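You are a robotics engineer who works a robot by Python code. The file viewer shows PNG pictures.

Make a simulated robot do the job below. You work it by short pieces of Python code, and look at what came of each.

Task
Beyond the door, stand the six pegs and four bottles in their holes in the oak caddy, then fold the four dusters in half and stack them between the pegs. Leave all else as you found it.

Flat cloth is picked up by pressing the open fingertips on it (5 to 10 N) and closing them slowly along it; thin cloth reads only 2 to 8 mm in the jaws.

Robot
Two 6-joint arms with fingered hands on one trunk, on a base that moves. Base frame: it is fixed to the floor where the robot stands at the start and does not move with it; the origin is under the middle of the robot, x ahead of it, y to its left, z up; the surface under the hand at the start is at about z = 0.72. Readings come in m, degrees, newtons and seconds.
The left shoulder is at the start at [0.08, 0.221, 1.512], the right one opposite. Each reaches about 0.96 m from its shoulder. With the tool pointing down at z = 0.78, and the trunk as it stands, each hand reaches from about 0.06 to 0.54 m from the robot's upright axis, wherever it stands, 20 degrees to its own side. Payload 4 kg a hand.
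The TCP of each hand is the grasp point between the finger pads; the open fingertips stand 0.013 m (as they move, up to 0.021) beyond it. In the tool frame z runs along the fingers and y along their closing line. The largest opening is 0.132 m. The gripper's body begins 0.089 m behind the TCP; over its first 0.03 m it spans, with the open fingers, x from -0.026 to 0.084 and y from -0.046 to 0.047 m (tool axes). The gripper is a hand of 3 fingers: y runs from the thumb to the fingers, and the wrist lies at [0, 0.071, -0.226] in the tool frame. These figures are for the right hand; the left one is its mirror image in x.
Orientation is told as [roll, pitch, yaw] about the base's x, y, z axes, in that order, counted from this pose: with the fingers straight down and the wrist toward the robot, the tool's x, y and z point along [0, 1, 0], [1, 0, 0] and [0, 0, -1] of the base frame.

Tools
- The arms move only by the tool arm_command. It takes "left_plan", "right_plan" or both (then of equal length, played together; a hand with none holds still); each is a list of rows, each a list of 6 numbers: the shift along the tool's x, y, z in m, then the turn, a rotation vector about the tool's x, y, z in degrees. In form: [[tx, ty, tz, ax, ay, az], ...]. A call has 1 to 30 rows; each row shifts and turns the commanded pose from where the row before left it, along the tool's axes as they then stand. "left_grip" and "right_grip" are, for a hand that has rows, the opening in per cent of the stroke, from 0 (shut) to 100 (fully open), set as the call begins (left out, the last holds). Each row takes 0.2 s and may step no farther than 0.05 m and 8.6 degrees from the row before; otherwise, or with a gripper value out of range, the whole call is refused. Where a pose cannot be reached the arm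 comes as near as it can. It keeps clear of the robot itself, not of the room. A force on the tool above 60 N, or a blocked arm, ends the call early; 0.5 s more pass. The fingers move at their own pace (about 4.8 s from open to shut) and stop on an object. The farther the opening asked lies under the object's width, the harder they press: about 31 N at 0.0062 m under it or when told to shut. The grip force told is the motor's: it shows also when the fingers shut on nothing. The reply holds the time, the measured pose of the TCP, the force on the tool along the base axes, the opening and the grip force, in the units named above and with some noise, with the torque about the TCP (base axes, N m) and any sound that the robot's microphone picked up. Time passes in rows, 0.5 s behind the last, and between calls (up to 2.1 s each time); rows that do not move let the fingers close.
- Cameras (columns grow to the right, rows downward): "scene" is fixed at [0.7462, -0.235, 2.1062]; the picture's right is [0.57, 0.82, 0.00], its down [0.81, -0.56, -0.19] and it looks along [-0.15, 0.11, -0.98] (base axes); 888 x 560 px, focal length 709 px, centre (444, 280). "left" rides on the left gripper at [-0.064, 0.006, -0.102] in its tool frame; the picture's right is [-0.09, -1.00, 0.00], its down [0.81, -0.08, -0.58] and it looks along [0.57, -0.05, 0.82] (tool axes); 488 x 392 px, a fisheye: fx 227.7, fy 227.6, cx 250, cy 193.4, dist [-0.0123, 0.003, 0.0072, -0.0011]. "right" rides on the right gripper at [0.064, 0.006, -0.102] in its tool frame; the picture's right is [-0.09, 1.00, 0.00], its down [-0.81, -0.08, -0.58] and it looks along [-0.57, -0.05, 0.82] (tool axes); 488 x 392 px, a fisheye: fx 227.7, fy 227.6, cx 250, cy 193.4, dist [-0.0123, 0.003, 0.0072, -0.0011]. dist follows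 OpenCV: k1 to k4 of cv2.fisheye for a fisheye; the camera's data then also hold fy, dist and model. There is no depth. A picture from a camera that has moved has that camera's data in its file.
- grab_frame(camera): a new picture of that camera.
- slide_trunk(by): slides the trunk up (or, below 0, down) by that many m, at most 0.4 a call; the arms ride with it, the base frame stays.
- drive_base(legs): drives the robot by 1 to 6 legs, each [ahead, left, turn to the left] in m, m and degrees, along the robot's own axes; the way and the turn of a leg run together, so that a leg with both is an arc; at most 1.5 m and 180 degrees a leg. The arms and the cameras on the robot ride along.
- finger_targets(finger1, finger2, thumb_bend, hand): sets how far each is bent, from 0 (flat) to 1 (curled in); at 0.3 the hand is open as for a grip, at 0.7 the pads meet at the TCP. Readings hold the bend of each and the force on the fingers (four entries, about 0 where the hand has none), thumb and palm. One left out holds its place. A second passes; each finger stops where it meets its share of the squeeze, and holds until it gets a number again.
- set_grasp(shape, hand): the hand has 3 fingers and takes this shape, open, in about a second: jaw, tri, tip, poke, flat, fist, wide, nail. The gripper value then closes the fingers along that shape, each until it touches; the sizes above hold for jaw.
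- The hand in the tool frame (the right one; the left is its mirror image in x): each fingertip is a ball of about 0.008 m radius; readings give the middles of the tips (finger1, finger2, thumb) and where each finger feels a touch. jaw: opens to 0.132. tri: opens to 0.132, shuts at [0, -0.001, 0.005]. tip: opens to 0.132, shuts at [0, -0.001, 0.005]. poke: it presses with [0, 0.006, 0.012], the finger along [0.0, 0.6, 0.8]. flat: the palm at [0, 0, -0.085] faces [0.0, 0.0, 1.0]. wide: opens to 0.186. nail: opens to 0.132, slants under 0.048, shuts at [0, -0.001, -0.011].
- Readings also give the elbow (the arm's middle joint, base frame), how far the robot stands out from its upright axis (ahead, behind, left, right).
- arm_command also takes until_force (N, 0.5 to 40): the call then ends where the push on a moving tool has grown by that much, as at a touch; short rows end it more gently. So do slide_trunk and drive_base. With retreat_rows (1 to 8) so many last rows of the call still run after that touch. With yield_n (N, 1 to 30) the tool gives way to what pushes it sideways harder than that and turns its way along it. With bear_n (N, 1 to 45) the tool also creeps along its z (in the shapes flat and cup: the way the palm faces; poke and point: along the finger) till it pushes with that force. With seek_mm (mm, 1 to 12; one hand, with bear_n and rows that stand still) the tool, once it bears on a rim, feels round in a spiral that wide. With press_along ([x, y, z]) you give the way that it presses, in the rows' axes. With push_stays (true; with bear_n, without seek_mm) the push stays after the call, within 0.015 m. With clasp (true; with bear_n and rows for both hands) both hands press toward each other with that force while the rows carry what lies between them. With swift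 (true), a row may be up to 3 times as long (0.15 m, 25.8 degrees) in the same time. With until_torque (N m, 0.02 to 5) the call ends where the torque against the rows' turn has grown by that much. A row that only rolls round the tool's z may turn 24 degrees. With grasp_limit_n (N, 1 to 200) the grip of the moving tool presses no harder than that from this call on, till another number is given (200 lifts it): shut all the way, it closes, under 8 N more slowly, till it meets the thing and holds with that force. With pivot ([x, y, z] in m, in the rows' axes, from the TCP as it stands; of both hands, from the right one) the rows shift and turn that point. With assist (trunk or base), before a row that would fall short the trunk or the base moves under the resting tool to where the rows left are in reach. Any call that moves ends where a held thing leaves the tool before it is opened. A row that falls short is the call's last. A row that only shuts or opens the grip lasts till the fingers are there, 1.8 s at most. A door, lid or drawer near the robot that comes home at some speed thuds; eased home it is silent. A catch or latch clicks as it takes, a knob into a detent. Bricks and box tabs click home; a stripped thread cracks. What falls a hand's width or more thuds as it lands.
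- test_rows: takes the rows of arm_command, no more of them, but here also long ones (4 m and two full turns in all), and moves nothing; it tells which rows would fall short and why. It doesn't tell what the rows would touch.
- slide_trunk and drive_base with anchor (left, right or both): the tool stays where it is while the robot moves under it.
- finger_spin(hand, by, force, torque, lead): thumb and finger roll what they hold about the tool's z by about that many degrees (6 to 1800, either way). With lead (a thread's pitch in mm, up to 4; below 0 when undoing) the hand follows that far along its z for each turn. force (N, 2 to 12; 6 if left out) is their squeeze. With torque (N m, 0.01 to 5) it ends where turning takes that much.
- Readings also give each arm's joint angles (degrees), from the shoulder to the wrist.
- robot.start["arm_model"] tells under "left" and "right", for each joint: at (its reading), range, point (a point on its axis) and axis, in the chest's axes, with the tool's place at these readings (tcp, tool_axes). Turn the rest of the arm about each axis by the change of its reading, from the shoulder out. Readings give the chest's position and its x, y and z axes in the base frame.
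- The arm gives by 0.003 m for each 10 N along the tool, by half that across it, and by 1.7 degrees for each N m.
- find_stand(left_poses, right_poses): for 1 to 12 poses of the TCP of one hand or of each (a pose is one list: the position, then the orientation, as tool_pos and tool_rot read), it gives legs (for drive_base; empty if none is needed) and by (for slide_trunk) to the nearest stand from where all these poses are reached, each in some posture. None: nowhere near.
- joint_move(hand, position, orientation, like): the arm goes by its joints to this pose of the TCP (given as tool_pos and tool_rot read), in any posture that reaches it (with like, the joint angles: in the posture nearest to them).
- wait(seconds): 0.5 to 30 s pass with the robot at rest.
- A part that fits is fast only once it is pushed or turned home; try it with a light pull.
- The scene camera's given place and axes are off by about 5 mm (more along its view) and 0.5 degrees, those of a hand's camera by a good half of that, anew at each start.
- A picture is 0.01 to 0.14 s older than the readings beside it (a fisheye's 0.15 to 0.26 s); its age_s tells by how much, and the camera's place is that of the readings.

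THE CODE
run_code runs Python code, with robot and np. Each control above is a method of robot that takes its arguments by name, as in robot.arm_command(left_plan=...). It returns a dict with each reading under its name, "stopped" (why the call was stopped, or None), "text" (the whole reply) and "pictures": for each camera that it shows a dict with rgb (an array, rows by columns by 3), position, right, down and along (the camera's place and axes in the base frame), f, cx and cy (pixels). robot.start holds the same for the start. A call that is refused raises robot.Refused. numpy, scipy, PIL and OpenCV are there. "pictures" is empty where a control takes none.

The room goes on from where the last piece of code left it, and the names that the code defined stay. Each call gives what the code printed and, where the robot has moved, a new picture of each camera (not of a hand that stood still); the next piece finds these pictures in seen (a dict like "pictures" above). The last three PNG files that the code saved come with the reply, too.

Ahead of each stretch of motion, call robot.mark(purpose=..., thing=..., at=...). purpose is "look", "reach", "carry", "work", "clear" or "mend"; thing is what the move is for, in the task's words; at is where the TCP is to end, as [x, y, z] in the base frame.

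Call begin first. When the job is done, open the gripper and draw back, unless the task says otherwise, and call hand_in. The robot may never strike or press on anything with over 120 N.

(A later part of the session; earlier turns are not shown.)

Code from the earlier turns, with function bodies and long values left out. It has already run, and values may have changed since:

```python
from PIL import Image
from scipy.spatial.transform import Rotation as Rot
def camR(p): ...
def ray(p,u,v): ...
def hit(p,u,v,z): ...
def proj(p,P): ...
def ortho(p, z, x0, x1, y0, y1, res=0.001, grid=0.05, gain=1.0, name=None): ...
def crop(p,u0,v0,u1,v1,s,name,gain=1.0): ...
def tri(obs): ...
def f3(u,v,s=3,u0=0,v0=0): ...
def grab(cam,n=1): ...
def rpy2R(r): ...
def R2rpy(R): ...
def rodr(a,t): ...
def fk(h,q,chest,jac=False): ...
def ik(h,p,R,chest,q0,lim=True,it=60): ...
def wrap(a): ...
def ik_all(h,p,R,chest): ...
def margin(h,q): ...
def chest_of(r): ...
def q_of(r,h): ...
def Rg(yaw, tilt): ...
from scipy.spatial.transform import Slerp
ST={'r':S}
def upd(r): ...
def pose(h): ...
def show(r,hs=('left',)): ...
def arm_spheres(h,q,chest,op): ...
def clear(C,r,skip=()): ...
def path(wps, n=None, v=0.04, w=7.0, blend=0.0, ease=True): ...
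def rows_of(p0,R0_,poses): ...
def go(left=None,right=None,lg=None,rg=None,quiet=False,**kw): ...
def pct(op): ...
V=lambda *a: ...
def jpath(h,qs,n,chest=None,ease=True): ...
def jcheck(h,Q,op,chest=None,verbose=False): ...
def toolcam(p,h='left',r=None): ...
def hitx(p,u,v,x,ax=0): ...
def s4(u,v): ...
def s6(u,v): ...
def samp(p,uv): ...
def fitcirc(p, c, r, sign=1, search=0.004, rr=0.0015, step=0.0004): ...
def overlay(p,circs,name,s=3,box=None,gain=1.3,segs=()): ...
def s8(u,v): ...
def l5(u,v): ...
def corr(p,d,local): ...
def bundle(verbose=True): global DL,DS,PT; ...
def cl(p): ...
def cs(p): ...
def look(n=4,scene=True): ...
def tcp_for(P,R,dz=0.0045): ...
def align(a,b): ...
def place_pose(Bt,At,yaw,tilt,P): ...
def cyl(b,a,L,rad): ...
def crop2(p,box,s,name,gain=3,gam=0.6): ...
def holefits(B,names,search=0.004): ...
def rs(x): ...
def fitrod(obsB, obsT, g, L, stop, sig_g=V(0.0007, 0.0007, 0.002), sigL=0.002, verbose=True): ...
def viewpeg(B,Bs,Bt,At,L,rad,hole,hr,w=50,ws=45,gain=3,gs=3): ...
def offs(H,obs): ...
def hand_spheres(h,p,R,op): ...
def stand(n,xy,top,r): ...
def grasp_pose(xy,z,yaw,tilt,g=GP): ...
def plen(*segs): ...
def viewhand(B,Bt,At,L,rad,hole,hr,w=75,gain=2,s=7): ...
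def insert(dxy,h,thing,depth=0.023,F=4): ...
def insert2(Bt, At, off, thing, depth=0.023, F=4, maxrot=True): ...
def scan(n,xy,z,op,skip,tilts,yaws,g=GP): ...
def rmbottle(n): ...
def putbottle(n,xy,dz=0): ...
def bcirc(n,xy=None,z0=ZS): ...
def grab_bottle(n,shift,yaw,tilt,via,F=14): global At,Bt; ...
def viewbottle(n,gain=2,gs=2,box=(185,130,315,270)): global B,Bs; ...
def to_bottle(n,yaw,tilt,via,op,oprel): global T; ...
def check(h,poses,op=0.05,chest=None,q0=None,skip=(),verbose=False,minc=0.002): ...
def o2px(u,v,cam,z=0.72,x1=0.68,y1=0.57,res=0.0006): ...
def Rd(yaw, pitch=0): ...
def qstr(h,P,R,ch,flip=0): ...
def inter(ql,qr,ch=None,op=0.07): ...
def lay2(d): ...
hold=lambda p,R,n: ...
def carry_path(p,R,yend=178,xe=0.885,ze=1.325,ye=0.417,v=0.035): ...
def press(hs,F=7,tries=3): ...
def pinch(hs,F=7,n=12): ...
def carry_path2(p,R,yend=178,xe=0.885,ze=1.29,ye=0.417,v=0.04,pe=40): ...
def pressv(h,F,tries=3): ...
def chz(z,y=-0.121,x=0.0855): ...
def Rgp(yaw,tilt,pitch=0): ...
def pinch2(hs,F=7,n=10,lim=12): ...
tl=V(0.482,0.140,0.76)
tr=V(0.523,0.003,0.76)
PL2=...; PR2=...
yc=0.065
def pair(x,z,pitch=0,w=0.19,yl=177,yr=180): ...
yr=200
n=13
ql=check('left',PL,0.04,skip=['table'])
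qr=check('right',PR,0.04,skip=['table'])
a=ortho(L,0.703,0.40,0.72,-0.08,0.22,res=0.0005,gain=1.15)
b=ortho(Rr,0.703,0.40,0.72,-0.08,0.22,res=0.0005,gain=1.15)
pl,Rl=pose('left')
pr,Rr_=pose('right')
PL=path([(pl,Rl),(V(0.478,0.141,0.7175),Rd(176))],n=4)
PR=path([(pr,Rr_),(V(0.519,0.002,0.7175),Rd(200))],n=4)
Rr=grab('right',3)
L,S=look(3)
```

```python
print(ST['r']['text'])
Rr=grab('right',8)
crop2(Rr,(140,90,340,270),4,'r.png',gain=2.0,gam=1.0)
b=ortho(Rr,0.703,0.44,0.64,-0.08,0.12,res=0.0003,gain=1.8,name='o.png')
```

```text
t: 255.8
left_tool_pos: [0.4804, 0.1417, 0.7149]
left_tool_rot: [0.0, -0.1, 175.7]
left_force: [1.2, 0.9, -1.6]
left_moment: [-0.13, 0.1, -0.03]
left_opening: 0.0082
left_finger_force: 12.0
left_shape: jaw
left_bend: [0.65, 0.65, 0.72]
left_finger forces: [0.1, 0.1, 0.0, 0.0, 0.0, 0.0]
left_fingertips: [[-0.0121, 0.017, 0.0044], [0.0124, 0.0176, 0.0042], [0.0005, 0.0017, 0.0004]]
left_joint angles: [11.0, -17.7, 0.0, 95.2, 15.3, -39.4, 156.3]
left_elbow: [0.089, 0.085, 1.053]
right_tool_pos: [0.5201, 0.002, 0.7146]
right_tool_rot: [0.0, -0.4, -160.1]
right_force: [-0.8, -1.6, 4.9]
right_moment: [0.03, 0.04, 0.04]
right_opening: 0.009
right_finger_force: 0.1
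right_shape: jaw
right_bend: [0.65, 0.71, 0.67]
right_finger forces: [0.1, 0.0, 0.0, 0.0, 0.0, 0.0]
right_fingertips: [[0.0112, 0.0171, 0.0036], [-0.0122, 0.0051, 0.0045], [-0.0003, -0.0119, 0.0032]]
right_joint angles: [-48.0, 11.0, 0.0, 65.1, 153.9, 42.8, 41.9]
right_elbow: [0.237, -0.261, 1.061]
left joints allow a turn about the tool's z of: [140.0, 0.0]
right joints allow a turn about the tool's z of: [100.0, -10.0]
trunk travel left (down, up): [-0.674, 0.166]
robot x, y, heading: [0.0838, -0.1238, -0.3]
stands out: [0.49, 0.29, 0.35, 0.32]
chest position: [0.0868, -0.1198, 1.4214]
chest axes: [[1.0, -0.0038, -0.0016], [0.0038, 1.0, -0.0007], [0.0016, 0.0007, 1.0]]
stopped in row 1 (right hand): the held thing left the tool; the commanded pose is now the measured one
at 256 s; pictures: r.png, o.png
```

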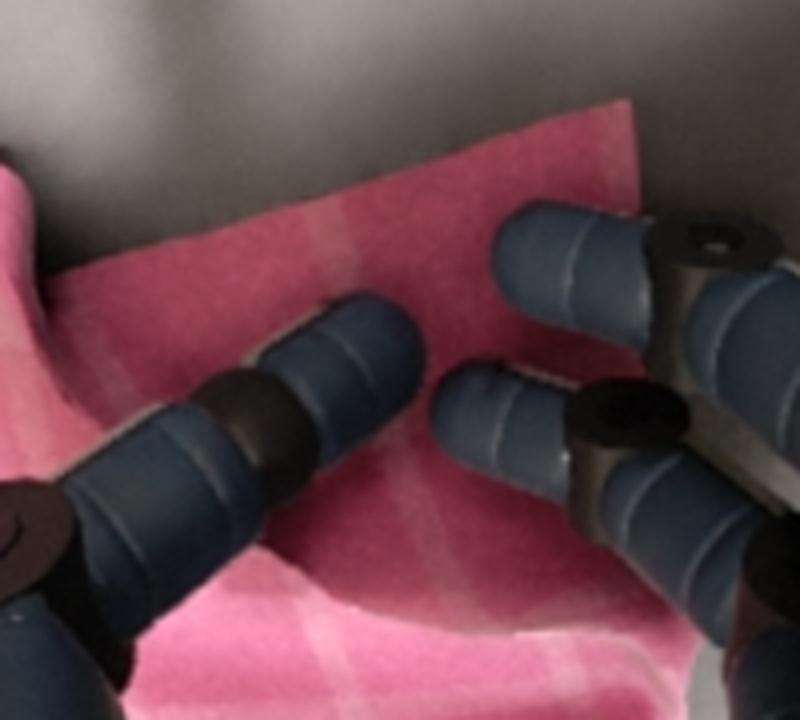

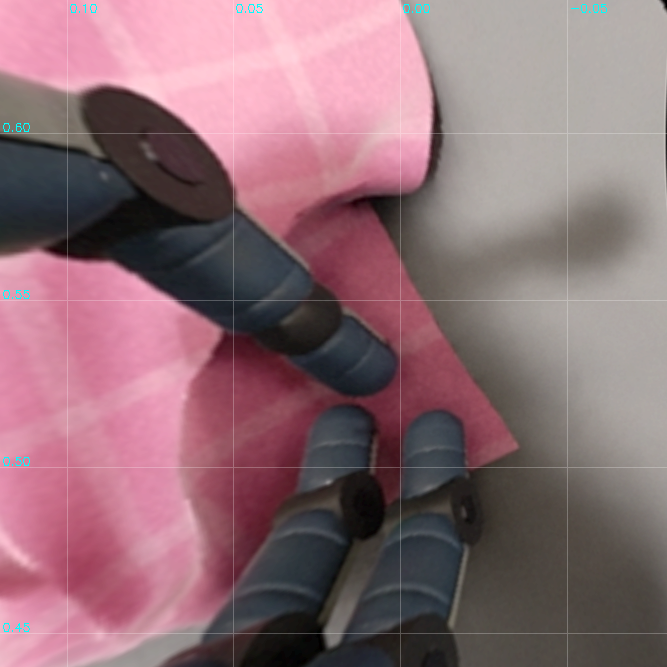

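```python
robot.mark(purpose='mend',thing='right corner of the pink duster (pinch came up empty)',at=[0.524,0.005,0.715])
pr,Rr_=pose('right'); Rn=Rd(200,-1.7); t=V(0.5245,0.004,0.7175)
PR=path([(pr,Rr_),(V(0.522,0.003,0.725),Rn)],n=2)+hold(V(0.5245,0.004,0.725),Rn,4)+[(V(0.5245,0.004,0.720),Rn),(t,Rn)]
r=go(right=PR,rg=pct(0.046))
r=press(['right'],8.5)
print(r['right_fingertips'])
r=pinch2(['right'],8.5,n=9,lim=12)
Rr=grab('right',3)
crop2(Rr,(0,0,488,392),1.5,'r.png',gain=1.5,gam=0.8)
```

```text
t=258.0 stop=None
 right: p=[0.5231, 0.0037, 0.7167] rot=[0.2, -1.7, -160.1] F=[0.3, -0.2, 0.3] open=0.046 gf=0.1 q=[-48.0, 12.0, 64.0, 155.0, 44.0, 40.0]
press [8.4] [0.7151]
[[0.0121, 0.0317, 0.0049], [-0.0124, 0.031, 0.0045], [-0.0004, -0.0313, 0.0038]]
t=262.8 stop=None
 right: p=[0.5242, 0.0046, 0.7132] rot=[0.2, -1.3, -160.1] F=[0.9, -1.3, 8.7] open=0.0109 gf=11.7 q=[-48.0, 13.0, 63.0, 155.0, 43.0, 41.0]
[[0.0114, 0.0, 0.003], [-0.0116, 0.0032, 0.0026], [-0.0007, -0.0156, 0.0021]]
at 263 s; pictures: scene, right, r.png
```

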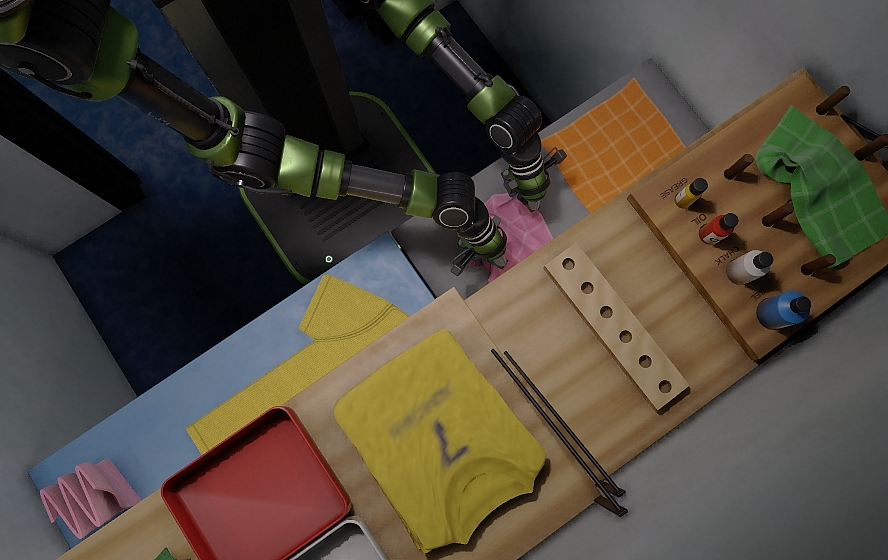

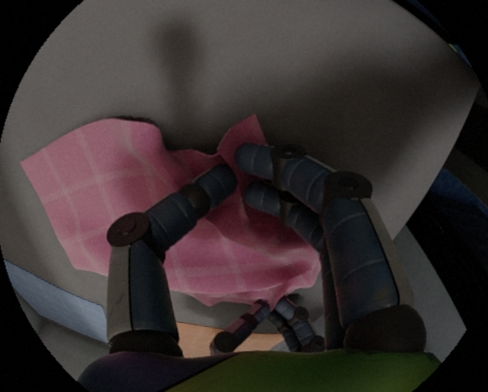

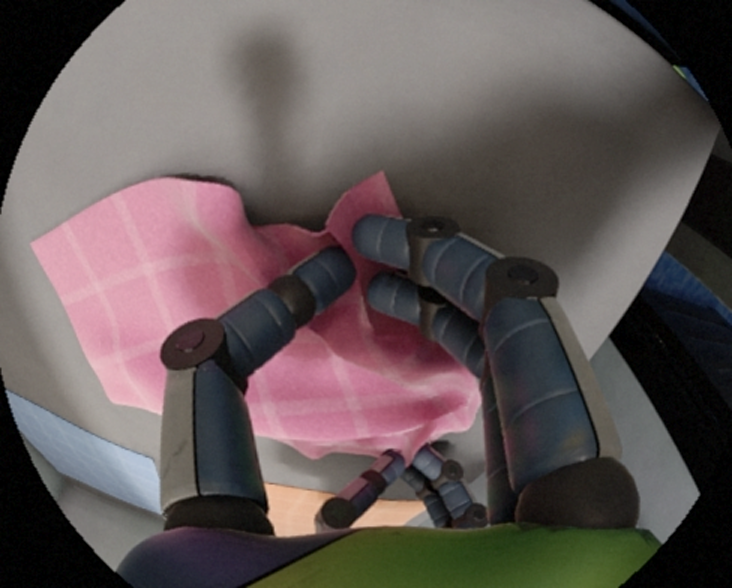

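```python
robot.mark(purpose='work',thing='pink duster (hang it smooth, then fold in half)',at=[0.43,0.165,0.935])
pl,Rl=pose('left'); pr,Rr_=pose('right')
yc=0.067
def pair(X,z,pitch=0,w=0.195,yl=177,yr=173,dl=0.010,dr=-0.007,dz=0.007): return (V(X+dl,yc+w/2,z),Rd(yl,pitch)),(V(X+dr,yc-w/2,z-dz),Rd(yr,pitch))
wps=[((pl+V(0,0.002,0.02),Rl),(pr+V(-0.004,-0.002,0.02),Rd(198,-1))),pair(0.475,0.80,3,w=0.185,yr=182),pair(0.44,0.89,6),pair(0.42,0.935,6)]
def path2(a,b,**k):
    # two paths with the same timing
    Pa=np.array([x[0] for x in a]);Pb=np.array([x[0] for x in b]); Qa=Rot.from_matrix(np.array([x[1] for x in a]));Qb=Rot.from_matrix(np.array([x[1] for x in b]))
    v=k.get('v',0.03);w=k.get('w',6);blend=k.get('blend',0.6);n=k.get('n')
    c=[max(np.linalg.norm(Pa[i+1]-Pa[i])/v,np.linalg.norm(Pb[i+1]-Pb[i])/v,np.degrees((Qa[i].inv()*Qa[i+1]).magnitude())/w,np.degrees((Qb[i].inv()*Qb[i+1]).magnitude())/w,1e-3) for i in range(len(a)-1)]
    T=np.r_[0,np.cumsum(c)]
    if n is None: n=int(np.ceil(T[-1]+1))
    wt=np.ones(n); 
    if n>=3: wt[0]=wt[-1]=0.5
    ts=np.cumsum(wt)/wt.sum()*T[-1]; out=[]
    for P_,Q_ in ((Pa,Qa),(Pb,Qb)):
        sl=Slerp(T,Q_); o=[]
        for t in ts:
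            t=min(t,T[-1]); bb=min(blend,t,T[-1]-t); tt=np.clip(t+np.linspace(-bb,bb,9),0,T[-1])
            o.append((np.array([np.interp(tt,T,P_[:,j]).mean() for j in range(3)]),sl(tt).mean().as_matrix()))
        out.append(o)
    return out
A,B=path2([(pl,Rl)]+[w[0] for w in wps],[(pr,Rr_)]+[w[1] for w in wps],v=0.022)
q1=check('left',A,0.01,skip=['table']); q2=check('right',B,0.01,skip=['table']); inter(q1,q2,op=0.01)
r=go(left=A,right=B,grasp_limit_n=16)
Rr=grab('right',3); L,S=look(3)
crop2(L,(0,0,488,392),1.5,'l.png',gain=1.4,gam=0.8); crop2(Rr,(0,0,488,392),1.5,'r.png',gain=1.4,gam=0.8)
crop2(S,(380,110,600,310),4,'s.png',gain=1.4,gam=0.8)
```

```text
left: n=13 ik_err=0.0000 jmargin=9 maxjstep=4 clear=(0.122, 'shelf', 25, 6) qend=[ 22. -29. 138.  19. -67. 155.]
right: n=13 ik_err=0.0000 jmargin=9 maxjstep=6 clear=(0.123, 'shelf', 34, 0) qend=[-64.  -1. 115. 137.  93.  61.]
between arms 0.067
t=264.9 stop=None
 left: p=[0.4719, 0.1615, 0.8328] rot=[-0.1, 4.2, 177.1] F=[0.8, 1.4, -2.0] open=0.0051 gf=16.2 q=[17.0, -24.0, 118.0, 17.0, -53.0, 155.0]
 right: p=[0.4485, -0.0298, 0.8381] rot=[-0.1, 4.5, 177.4] F=[-0.1, 0.3, -1.2] open=0.0074 gf=16.0 q=[-58.0, -2.0, 100.0, 141.0, 76.0, 63.0]
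at 265 s; pictures: scene, right, left, l.png, r.png, s.png
```

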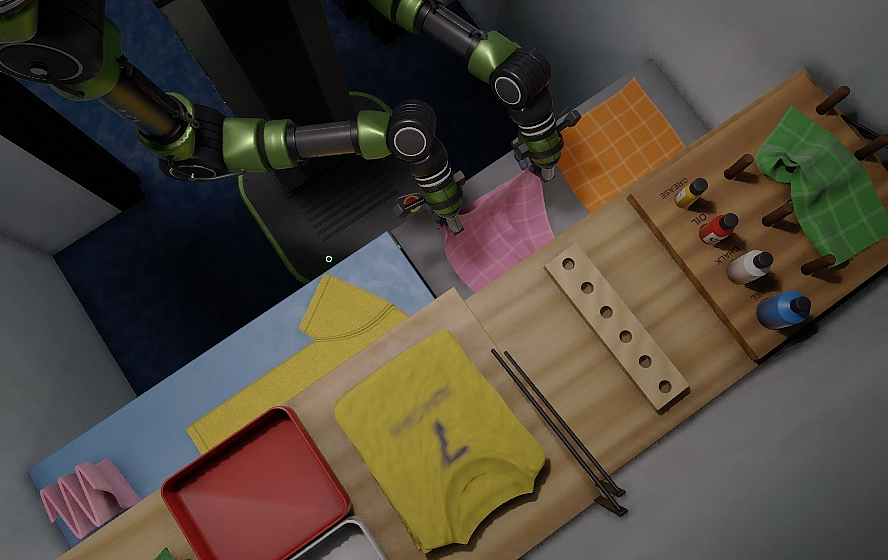

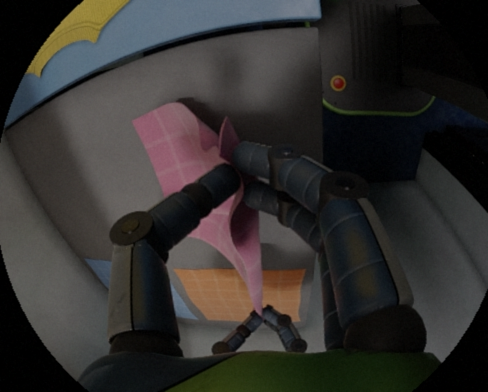

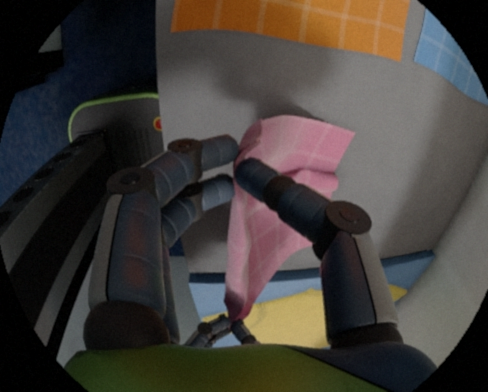

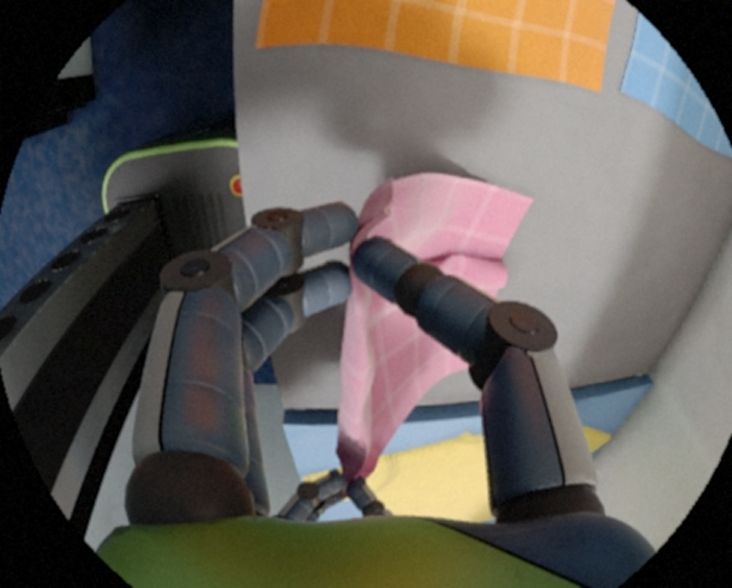

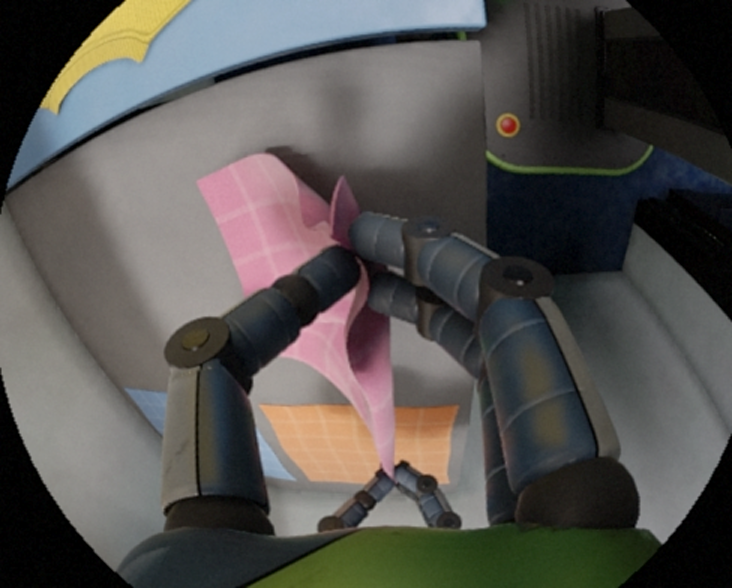

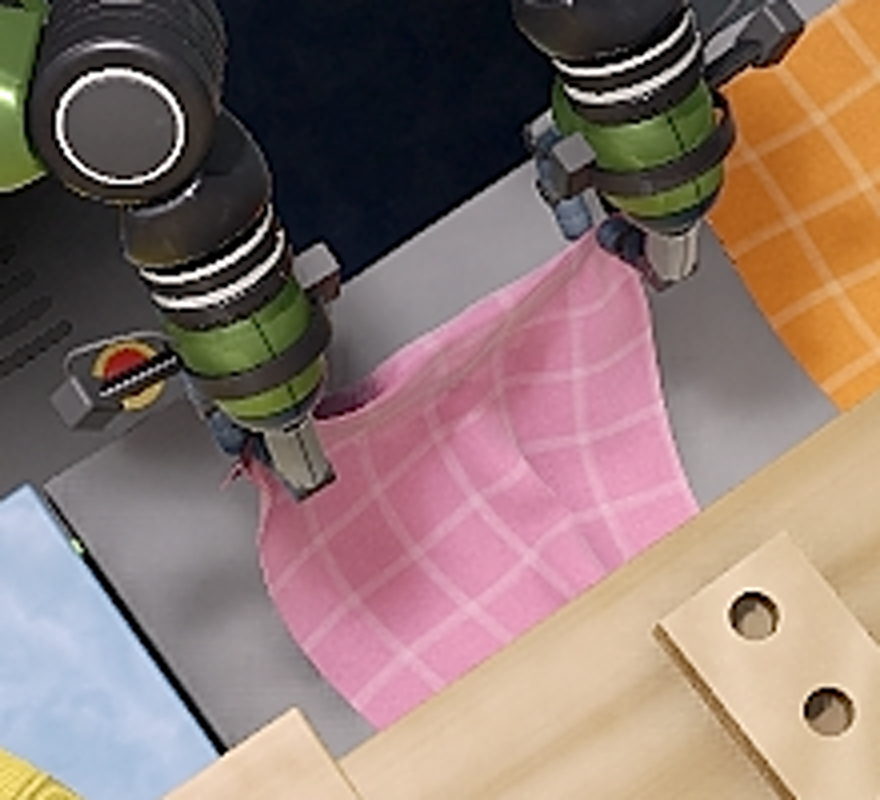

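```python
print(ST['r']['text']); print(ST['r']['stopped'])
print(len(A),A[-1][0],B[-1][0])
```

```text
t: 264.9
left_tool_pos: [0.4719, 0.1615, 0.8328]
left_tool_rot: [-0.1, 4.2, 177.1]
left_force: [0.8, 1.4, -2.0]
left_moment: [-0.23, -0.02, -0.07]
left_opening: 0.0051
left_finger_force: 16.2
left_shape: jaw
left_bend: [0.65, 0.65, 0.7]
left_finger forces: [0.0, 0.0, 0.1, 0.0, 0.1, 0.0]
left_fingertips: [[-0.0122, 0.0173, 0.0047], [0.0116, 0.0168, 0.0042], [0.0005, 0.0017, 0.0004]]
left_joint angles: [16.8, -23.6, 0.0, 118.4, 16.8, -53.4, 155.4]
left_elbow: [0.055, 0.067, 1.063]
left hand out of reach, approached as far as the arm can: row 8 (row 8: the arm would meet the robot's body; short by 0.017 m and 1.0 degrees)
right_tool_pos: [0.4485, -0.0298, 0.8381]
right_tool_rot: [-0.1, 4.5, 177.4]
right_force: [-0.1, 0.3, -1.2]
right_moment: [-0.02, -0.03, -0.03]
right_opening: 0.0074
right_finger_force: 16.0
right_shape: jaw
right_bend: [0.74, 0.73, 0.64]
right_finger forces: [0.0, 0.0, 0.1, 0.0, 0.0, 0.0]
right_fingertips: [[0.0116, -0.0006, 0.0026], [-0.0121, 0.0017, 0.0031], [0.0007, -0.0137, 0.0016]]
right_joint angles: [-58.4, -1.7, 0.0, 100.0, 141.0, 76.2, 62.8]
right_elbow: [0.178, -0.319, 1.046]
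left joints allow a turn about the tool's z of: [90.0, -10.0]
right joints allow a turn about the tool's z of: [60.0, -30.0]
trunk travel left (down, up): [-0.674, 0.166]
robot x, y, heading: [0.0837, -0.1239, -0.3]
stands out: [0.43, 0.29, 0.37, 0.32]
chest position: [0.0858, -0.12, 1.4215]
chest axes: [[1.0, -0.0037, -0.0009], [0.0037, 1.0, -0.0006], [0.0009, 0.0006, 1.0]]
None
13 [0.43   0.1645 0.935 ] [ 0.413  -0.0305  0.928 ]
at 265 s; pictures: none, as the robot has not moved
```

```python
def test(left=None,right=None,full=False):
    a={}
    if left is not None: a['left_plan']=rows_of(*pose('left'),left)
    if right is not None: a['right_plan']=rows_of(*pose('right'),right)
    t=robot.test_rows(**a)['text']
    print(t if full else t[:400]); return t
pl,Rl=pose('left'); pr,Rr_=pose('right')
for X,pit in [(0.45,0),(0.45,-6),(0.47,0),(0.49,0),(0.44,-10)]:
    wps=[pair(X+0.01,0.87,pit),pair(X,0.925,pit)]
    A,B=path2([(pl,Rl)]+[w[0] for w in wps],[(pr,Rr_)]+[w[1] for w in wps],v=0.022)
    print(X,pit); q1=check('left',A,0.01,minc=None); q2=check('right',B,0.01,minc=None); test(A,B)
```

```text
0.45 0
left: n=6 ik_err=0.0000 jmargin=11 maxjstep=6 clear=(0.109, 'shelf', 25, 2) qend=[ 17. -20. 133.  13. -74. 161.]
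right: n=6 ik_err=0.0000 jmargin=19 maxjstep=4 clear=(0.126, 'shelf', 25, 2) qend=[-57.   2. 110. 145.  92.  56.]
every row is in reach
left fingertips at the last pose, as now bent (base frame): [[0.444, 0.177, 0.919], [0.443, 0.153, 0.92], [0.458, 0.164, 0.923]]
right fingertips at the last pose, as now bent (base frame): [[0.443, -0.042, 0.915], [0.443, -0.018, 0.915], [0.458, -0.032, 0.916]]
0.45 -6
left: n=6 ik_err=0.0000 jmargin=8 maxjstep=9 clear=(0.096, 'shelf', 25, 2) qend=[ 15. -16. 131.  10. -82. 164.]
right: n=6 ik_err=0.0000 jmargin=13 maxjstep=5 clear=(0.114, 'shelf', 25, 2) qend=[-54.   4. 109. 151.  94.  53.]
every row is in reach
left fingertips at the last pose, as now bent (base frame): [[0.444, 0.177, 0.921], [0.442, 0.153, 0.922], [0.458, 0.164, 0.923]]
right fingertips at the last pose, as now bent (base frame): [[0.443, -0.042, 0.915], [0.443, -0.018, 0.915], [0.457, -0.032, 0.914]]
0.47 0
left: n=6 ik_err=0.0000 jmargin=9 maxjstep=6 clear=(0.089, 'shelf', 25, 2) qend=[ 15. -17. 130.  12. -75. 163.]
right: n=6 ik_err=0.0000 jmargin=18 maxjstep=3 clear=(0.107, 'shelf', 25, 2) qend=[-54.   4. 108. 146.  90.  54.]
every row is in reach
left fingertips at the last pose, as now bent (base frame): [[0.464, 0.177, 0.919], [0.463, 0.153, 0.92], [0.478, 0.164, 0.923]]
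right fingertips at the last pose, as now bent (base frame): [[0.463, -0.042, 0.915], [0.463, -0.018, 0.915], [0.477, -0.032, 0.916]]
0.49 0
left: n=6 ik_err=0.0000 jmargin=8 maxjstep=5 clear=(0.071, 'shelf', 25, 2) qend=[ 14. -14. 128.  11. -75. 164.]
right: n=6 ik_err=0.0000 jmargin=17 maxjstep=3 clear=(0.088, 'shelf', 25, 3) qend=[-52.   5. 106. 147.  89.  53.]
every row is in reach
left fingertips at the last pose, as now bent (base frame): [[0.484, 0.177, 0.919], [0.483, 0.153, 0.92], [0.498, 0.164, 0.923]]
right fingertips at the last pose, as now bent (base frame): [[0.483, -0.042, 0.914], [0.483, -0.018, 0.914], [0.497, -0.032, 0.915]]
0.44 -10
left: n=7 ik_err=0.0000 jmargin=8 maxjstep=8 clear=(0.097, 'shelf', 25, 3) qend=[ 14. -15. 130.   8. -86. 164.]
right: n=7 ik_err=0.0000 jmargin=9 maxjstep=5 clear=(0.115, 'shelf', 25, 3) qend=[-53.   4. 109. 154.  96.  53.]
every row is in reach
left fingertips at the last pose, as now bent (base frame): [[0.433, 0.177, 0.922], [0.432, 0.153, 0.923], [0.448, 0.164, 0.924]]
right fingertips at the last pose, as now bent (base frame): [[0.433, -0.042, 0.915], [0.433, -0.018, 0.915], [0.447, -0.032, 0.913]]
at 265 s; pictures: scene
```

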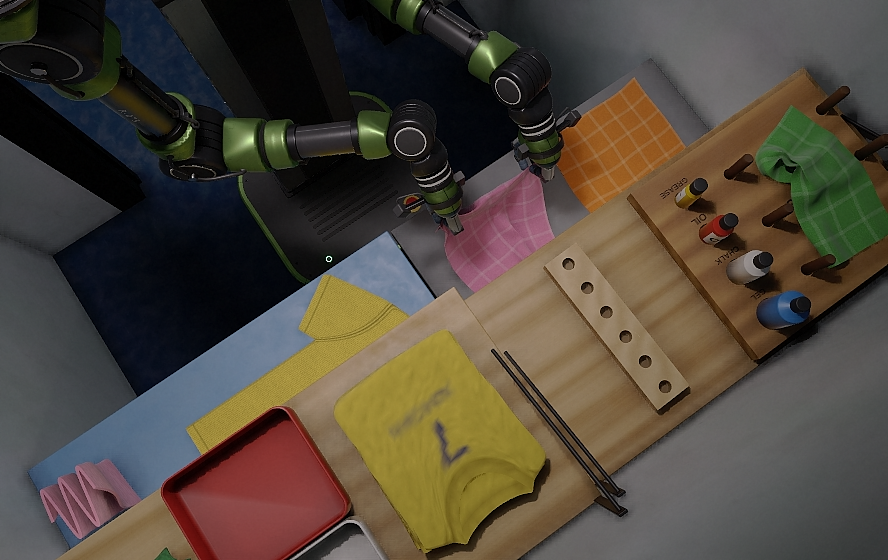

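```python
wps=[pair(0.455,0.87,-1),pair(0.442,0.94,-5)]
A,B=path2([(pl,Rl)]+[w[0] for w in wps],[(pr,Rr_)]+[w[1] for w in wps],v=0.022)
t=test(A,B); assert 'every row' in t
r=go(left=A,right=B)
Rr=grab('right',3); L,S=look(3)
crop2(L,(0,0,488,392),1.5,'l.png',gain=1.4,gam=0.8); crop2(Rr,(0,0,488,392),1.5,'r.png',gain=1.4,gam=0.8)
crop2(S,(380,110,600,310),4,'s.png',gain=1.4,gam=0.8)
```

```text
every row is in reach
left fingertips at the last pose, as now bent (base frame): [[0.436, 0.177, 0.936], [0.434, 0.153, 0.937], [0.45, 0.164, 0.938]]
right fingertips at the last pose, as now bent (base frame): [[0.435, -0.042, 0.929], [0.435, -0.018, 0.93], [0.449, -0.032, 0.929]]
t=266.9 stop=None
 left: p=[0.453, 0.1647, 0.9396] rot=[0.2, -4.8, 177.0] F=[0.7, 1.5, -1.6] open=0.0051 gf=16.3 q=[16.0, -18.0, 134.0, 11.0, -83.0, 163.0]
 right: p=[0.4358, -0.0303, 0.9323] rot=[0.3, -5.3, 173.0] F=[0.0, 0.8, -0.8] open=0.0074 gf=16.4 q=[-55.0, 4.0, 112.0, 149.0, 97.0, 53.0]
at 267 s; pictures: scene, right, left, l.png, r.png, s.png
```

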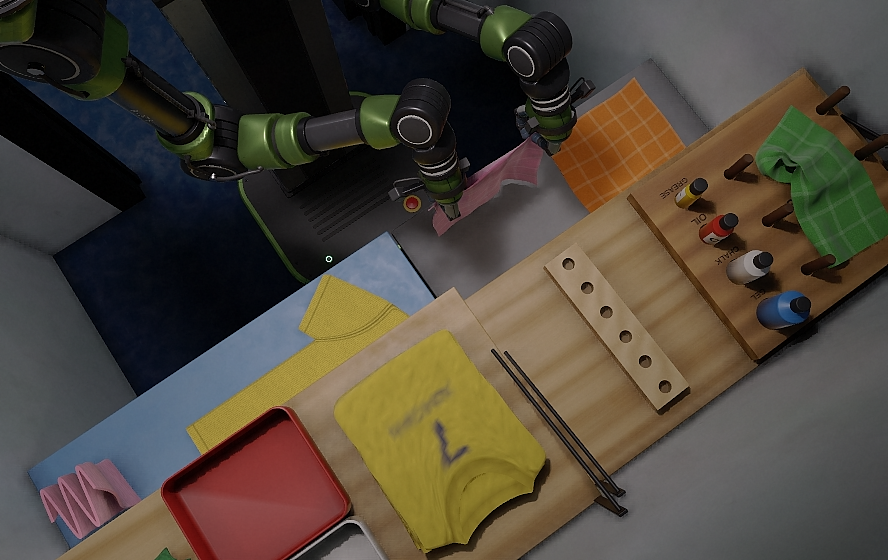

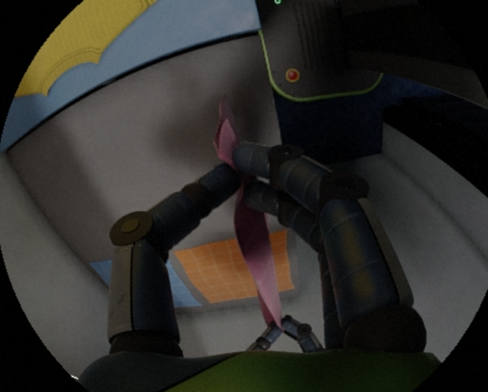

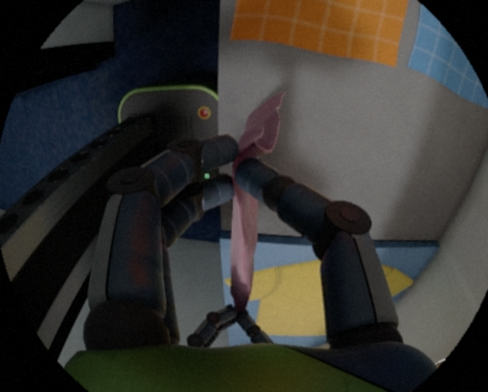

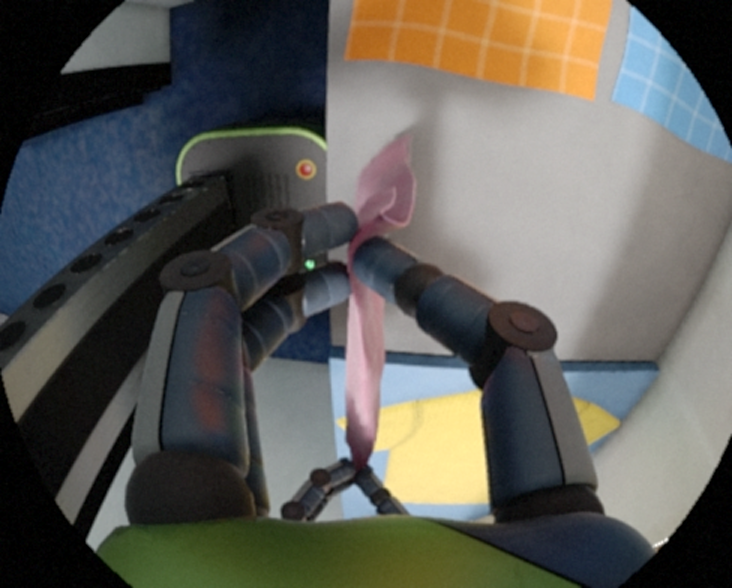

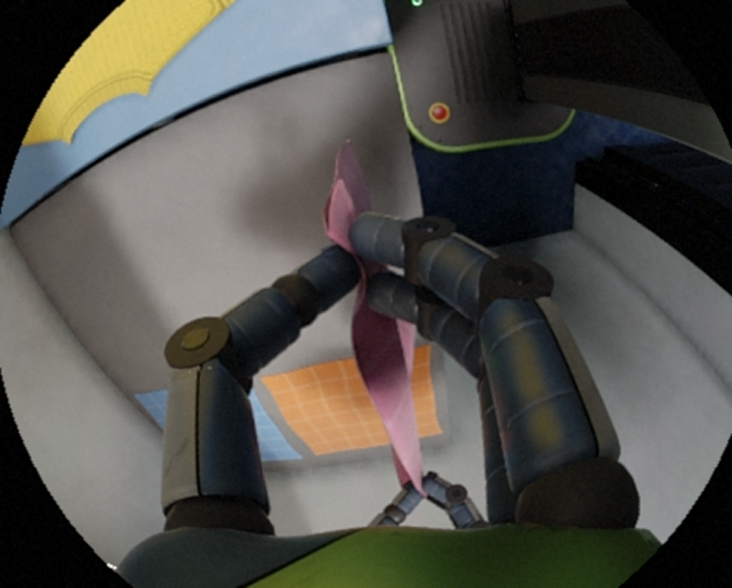

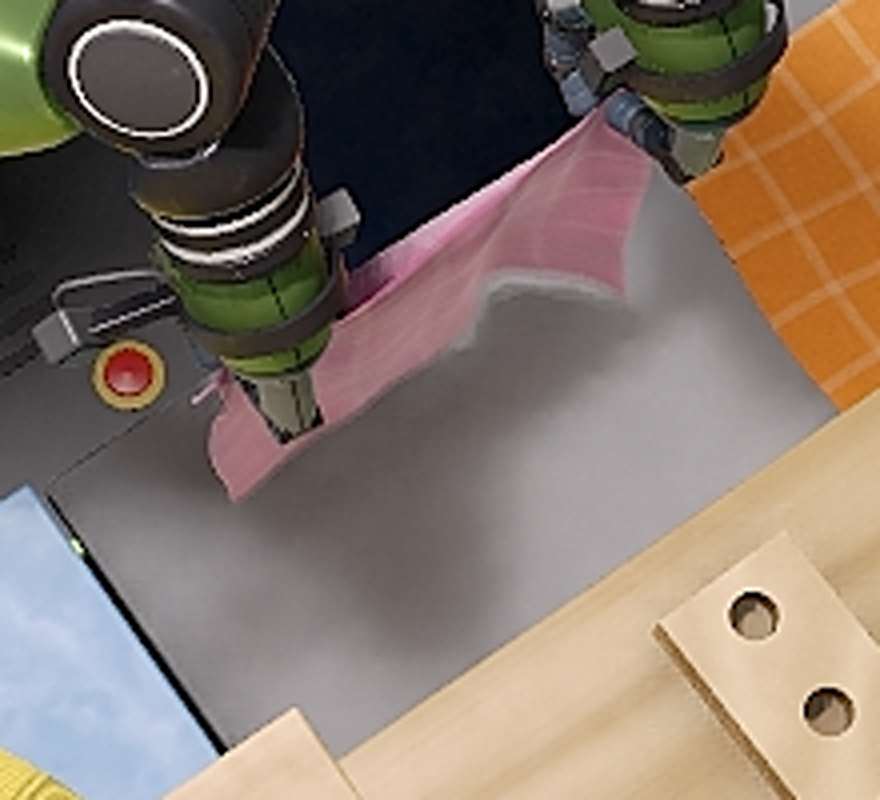

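```python
Rr=grab('right',5); L,S=look(5)
crop2(L,(200,60,340,200),5,'l.png',gain=1.6,gam=0.9); crop2(Rr,(170,60,310,200),5,'r.png',gain=1.6,gam=0.9)
crop2(S,(420,120,560,260),6,'s.png',gain=1.4,gam=0.8)
print(tri([(S,536.7,184.2),(L,274.7,86.7)])); print(tri([(S,438.7,235.5),(Rr,231.3,93.3)]))
```

```text
(array([0.47013428, 0.18308482, 0.70856414]), [array([-2., -1.]), array([ 2.9, -1.2])])
(array([ 0.44027184, -0.03603546,  0.67296868]), [array([ 0.2, -0.2]), array([-0.1, -0.4])])
at 269 s; pictures: l.png, r.png, s.png
```

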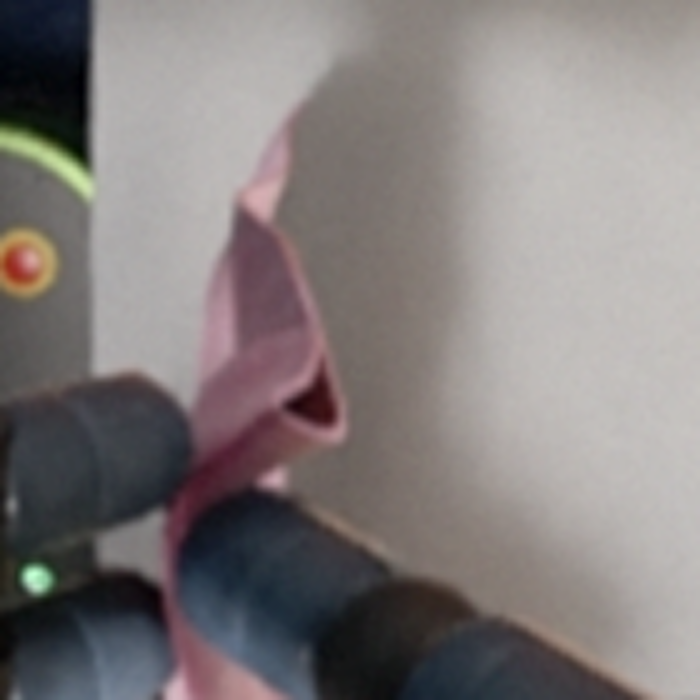

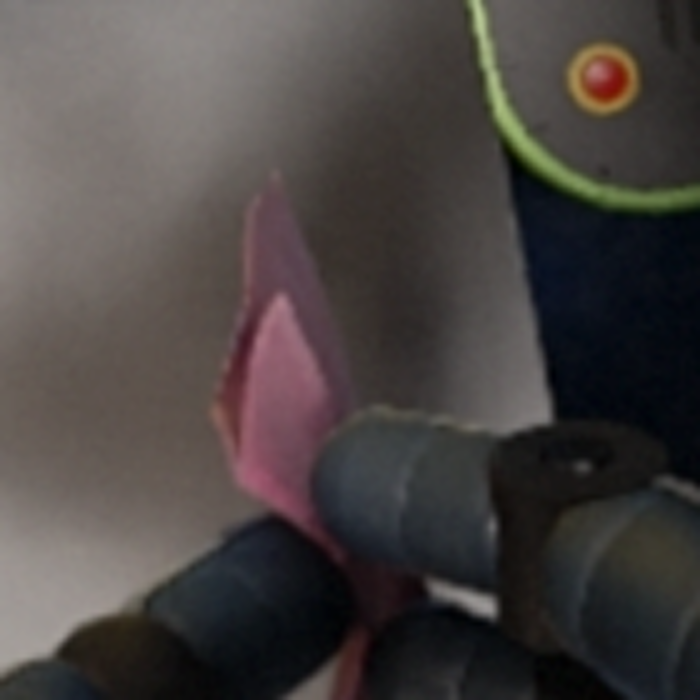

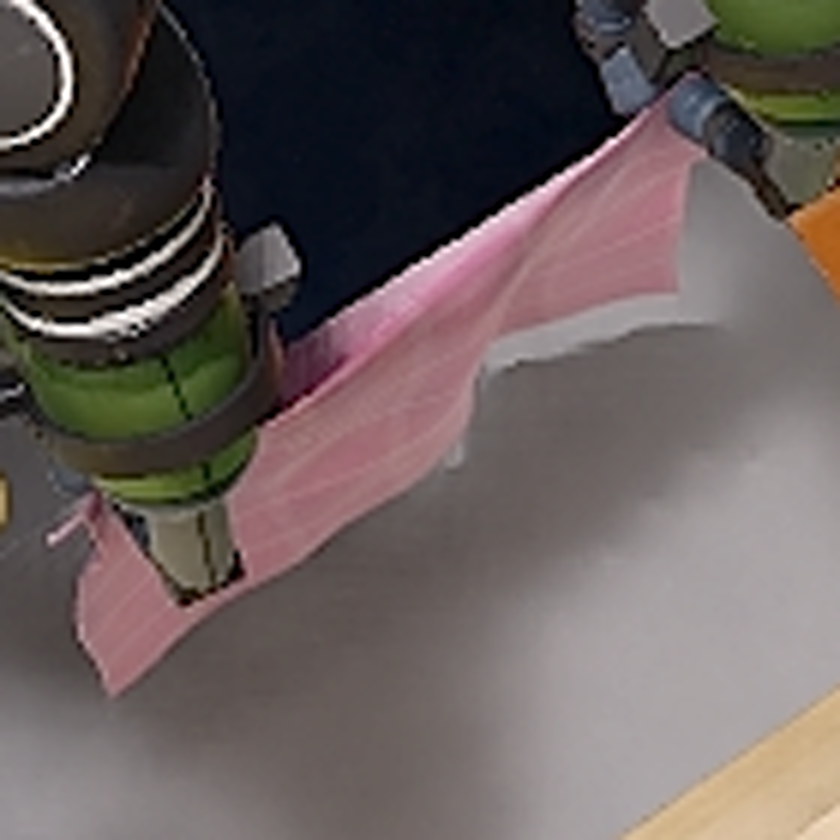

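```python
robot.mark(purpose='work',thing='pink duster (fold in half)',at=[0.49,0.165,0.722])
pl,Rl=pose('left'); pr,Rr_=pose('right')
wps=[pair(0.456,0.925,-4,dz=0.003),pair(0.495,0.897,-1,dz=0.003),pair(0.598,0.795,8,dz=0.003)]
A,B=path2([(pl,Rl)]+[w[0] for w in wps],[(pr,Rr_)]+[w[1] for w in wps],v=0.02)
q1=check('left',A,0.01); q2=check('right',B,0.01); inter(q1,q2,op=0.01)
t=test(A,B); assert 'every row' in t
r=go(left=A,right=B)
Rr=grab('right',3); L,S=look(3)
a=ortho(L,0.703,0.38,0.68,-0.10,0.24,res=0.0006,gain=1.2)
b=ortho(Rr,0.703,0.38,0.68,-0.10,0.24,res=0.0006,gain=1.2)
c=ortho(S,0.703,0.38,0.68,-0.10,0.24,res=0.0006,gain=1.2)
Image.fromarray(np.hstack([a,b,c])).save('o.png')
```

```text
left: n=12 ik_err=0.0000 jmargin=9 maxjstep=4 clear=(0.038, 'shelf', 25, 7) qend=[ 11.  -5.  95.  15. -44. 159.]
right: n=12 ik_err=0.0000 jmargin=15 maxjstep=5 clear=(0.053, 'shelf', 25, 8) qend=[-45.  13.  74. 138.  60.  65.]
between arms 0.083
every row is in reach
left fingertips at the last pose, as now bent (base frame): [[0.592, 0.176, 0.787], [0.591, 0.152, 0.788], [0.605, 0.164, 0.793]]
right fingertips at the last pose, as now bent (base frame): [[0.591, -0.042, 0.79], [0.591, -0.018, 0.789], [0.605, -0.032, 0.793]]
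t=272.3 stop=None
 left: p=[0.6075, 0.1644, 0.7939] rot=[0.0, 7.7, 177.0] F=[1.0, 0.8, -1.5] open=0.0051 gf=16.3 q=[12.0, -5.0, 95.0, 15.0, -44.0, 159.0]
 right: p=[0.5913, -0.0301, 0.792] rot=[-0.1, 8.1, 173.0] F=[-0.6, 0.3, -0.5] open=0.007 gf=15.7 q=[-45.0, 13.0, 74.0, 137.0, 60.0, 65.0]
at 272 s; pictures: scene, right, left, o.png
```

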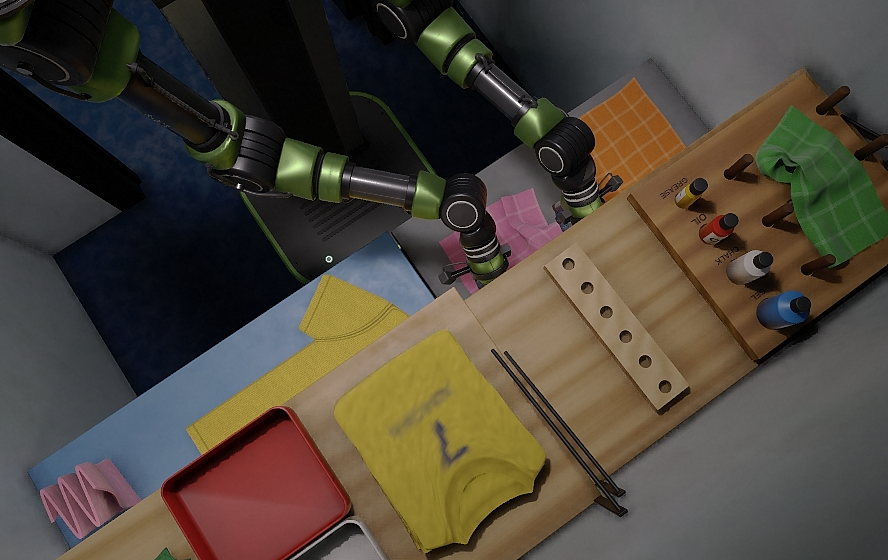

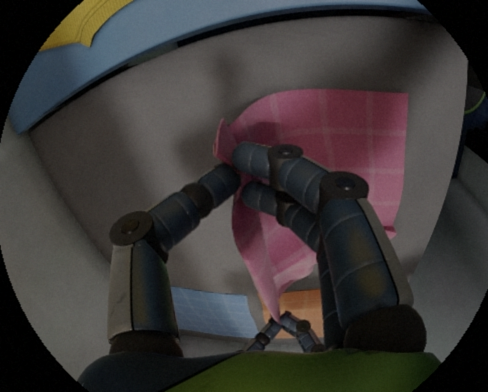

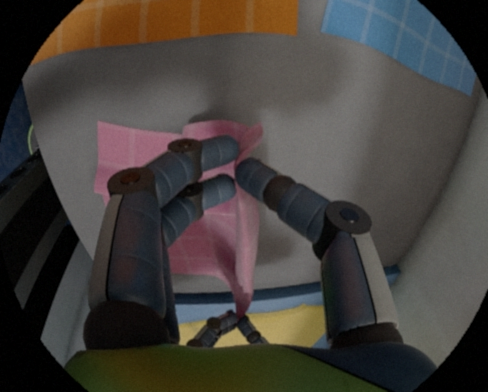

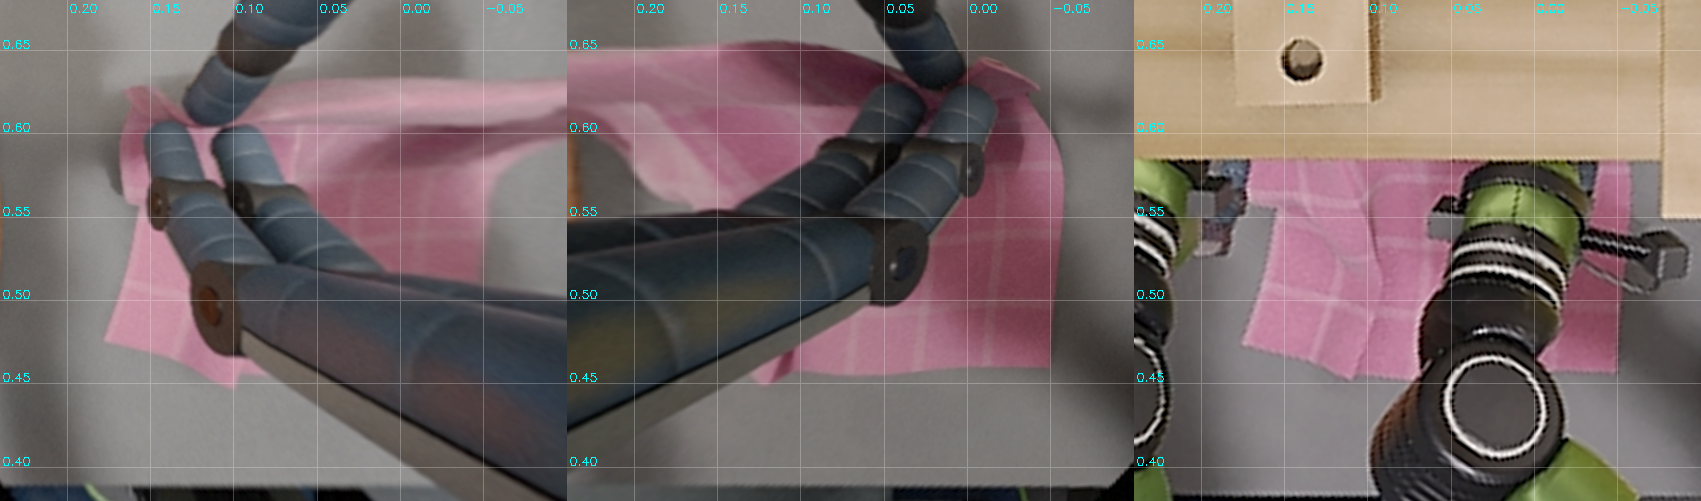

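```python
pl,Rl=pose('left'); pr,Rr_=pose('right')
kw=dict(dz=0.001,dl=0.014,dr=-0.008)
wps=[pair(0.555,0.793,7,**kw),pair(0.52,0.773,5,**kw),pair(0.498,0.745,3,**kw),pair(0.493,0.727,2,**kw)]
A,B=path2([(pl,Rl)]+[w[0] for w in wps],[(pr,Rr_)]+[w[1] for w in wps],v=0.018)
q1=check('left',A,0.01,skip=['table']); q2=check('right',B,0.01,skip=['table']); inter(q1,q2,op=0.01)
t=test(A,B); assert 'every row' in t
r=go(left=A,right=B)
Rr=grab('right',3); L,S=look(3)
a=ortho(L,0.705,0.38,0.68,-0.10,0.24,res=0.0006,gain=1.2)
b=ortho(Rr,0.705,0.38,0.68,-0.10,0.24,res=0.0006,gain=1.2)
c=ortho(S,0.705,0.38,0.68,-0.10,0.24,res=0.0006,gain=1.2)
Image.fromarray(np.hstack([a,b,c])).save('o.png')
crop2(L,(100,30,420,330),3,'l.png',gain=1.4,gam=0.9); crop2(Rr,(70,30,390,330),3,'r.png',gain=1.6,gam=0.9)
```

```text
left: n=9 ik_err=0.0000 jmargin=13 maxjstep=2 clear=(0.052, 'shelf', 32, 0) qend=[ 14. -15.  94.  18. -40. 153.]
right: n=9 ik_err=0.0000 jmargin=25 maxjstep=3 clear=(0.068, 'shelf', 32, 0) qend=[-53.   5.  73. 139.  62.  74.]
between arms 0.081
every row is in reach
left fingertips at the last pose, as now bent (base frame): [[0.491, 0.177, 0.721], [0.49, 0.153, 0.722], [0.505, 0.164, 0.726]]
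right fingertips at the last pose, as now bent (base frame): [[0.485, -0.042, 0.723], [0.486, -0.018, 0.723], [0.5, -0.032, 0.725]]
t=274.5 stop=None
 left: p=[0.5066, 0.1649, 0.7269] rot=[-0.1, 2.0, 177.0] F=[0.6, 0.9, -0.3] open=0.0051 gf=16.0 q=[15.0, -15.0, 94.0, 18.0, -40.0, 153.0]
 right: p=[0.4845, -0.0299, 0.7272] rot=[-0.3, 1.9, 172.9] F=[0.2, 0.3, 0.3] open=0.007 gf=15.8 q=[-53.0, 5.0, 74.0, 139.0, 62.0, 74.0]
at 275 s; pictures: scene, right, left, o.png, l.png, r.png
```

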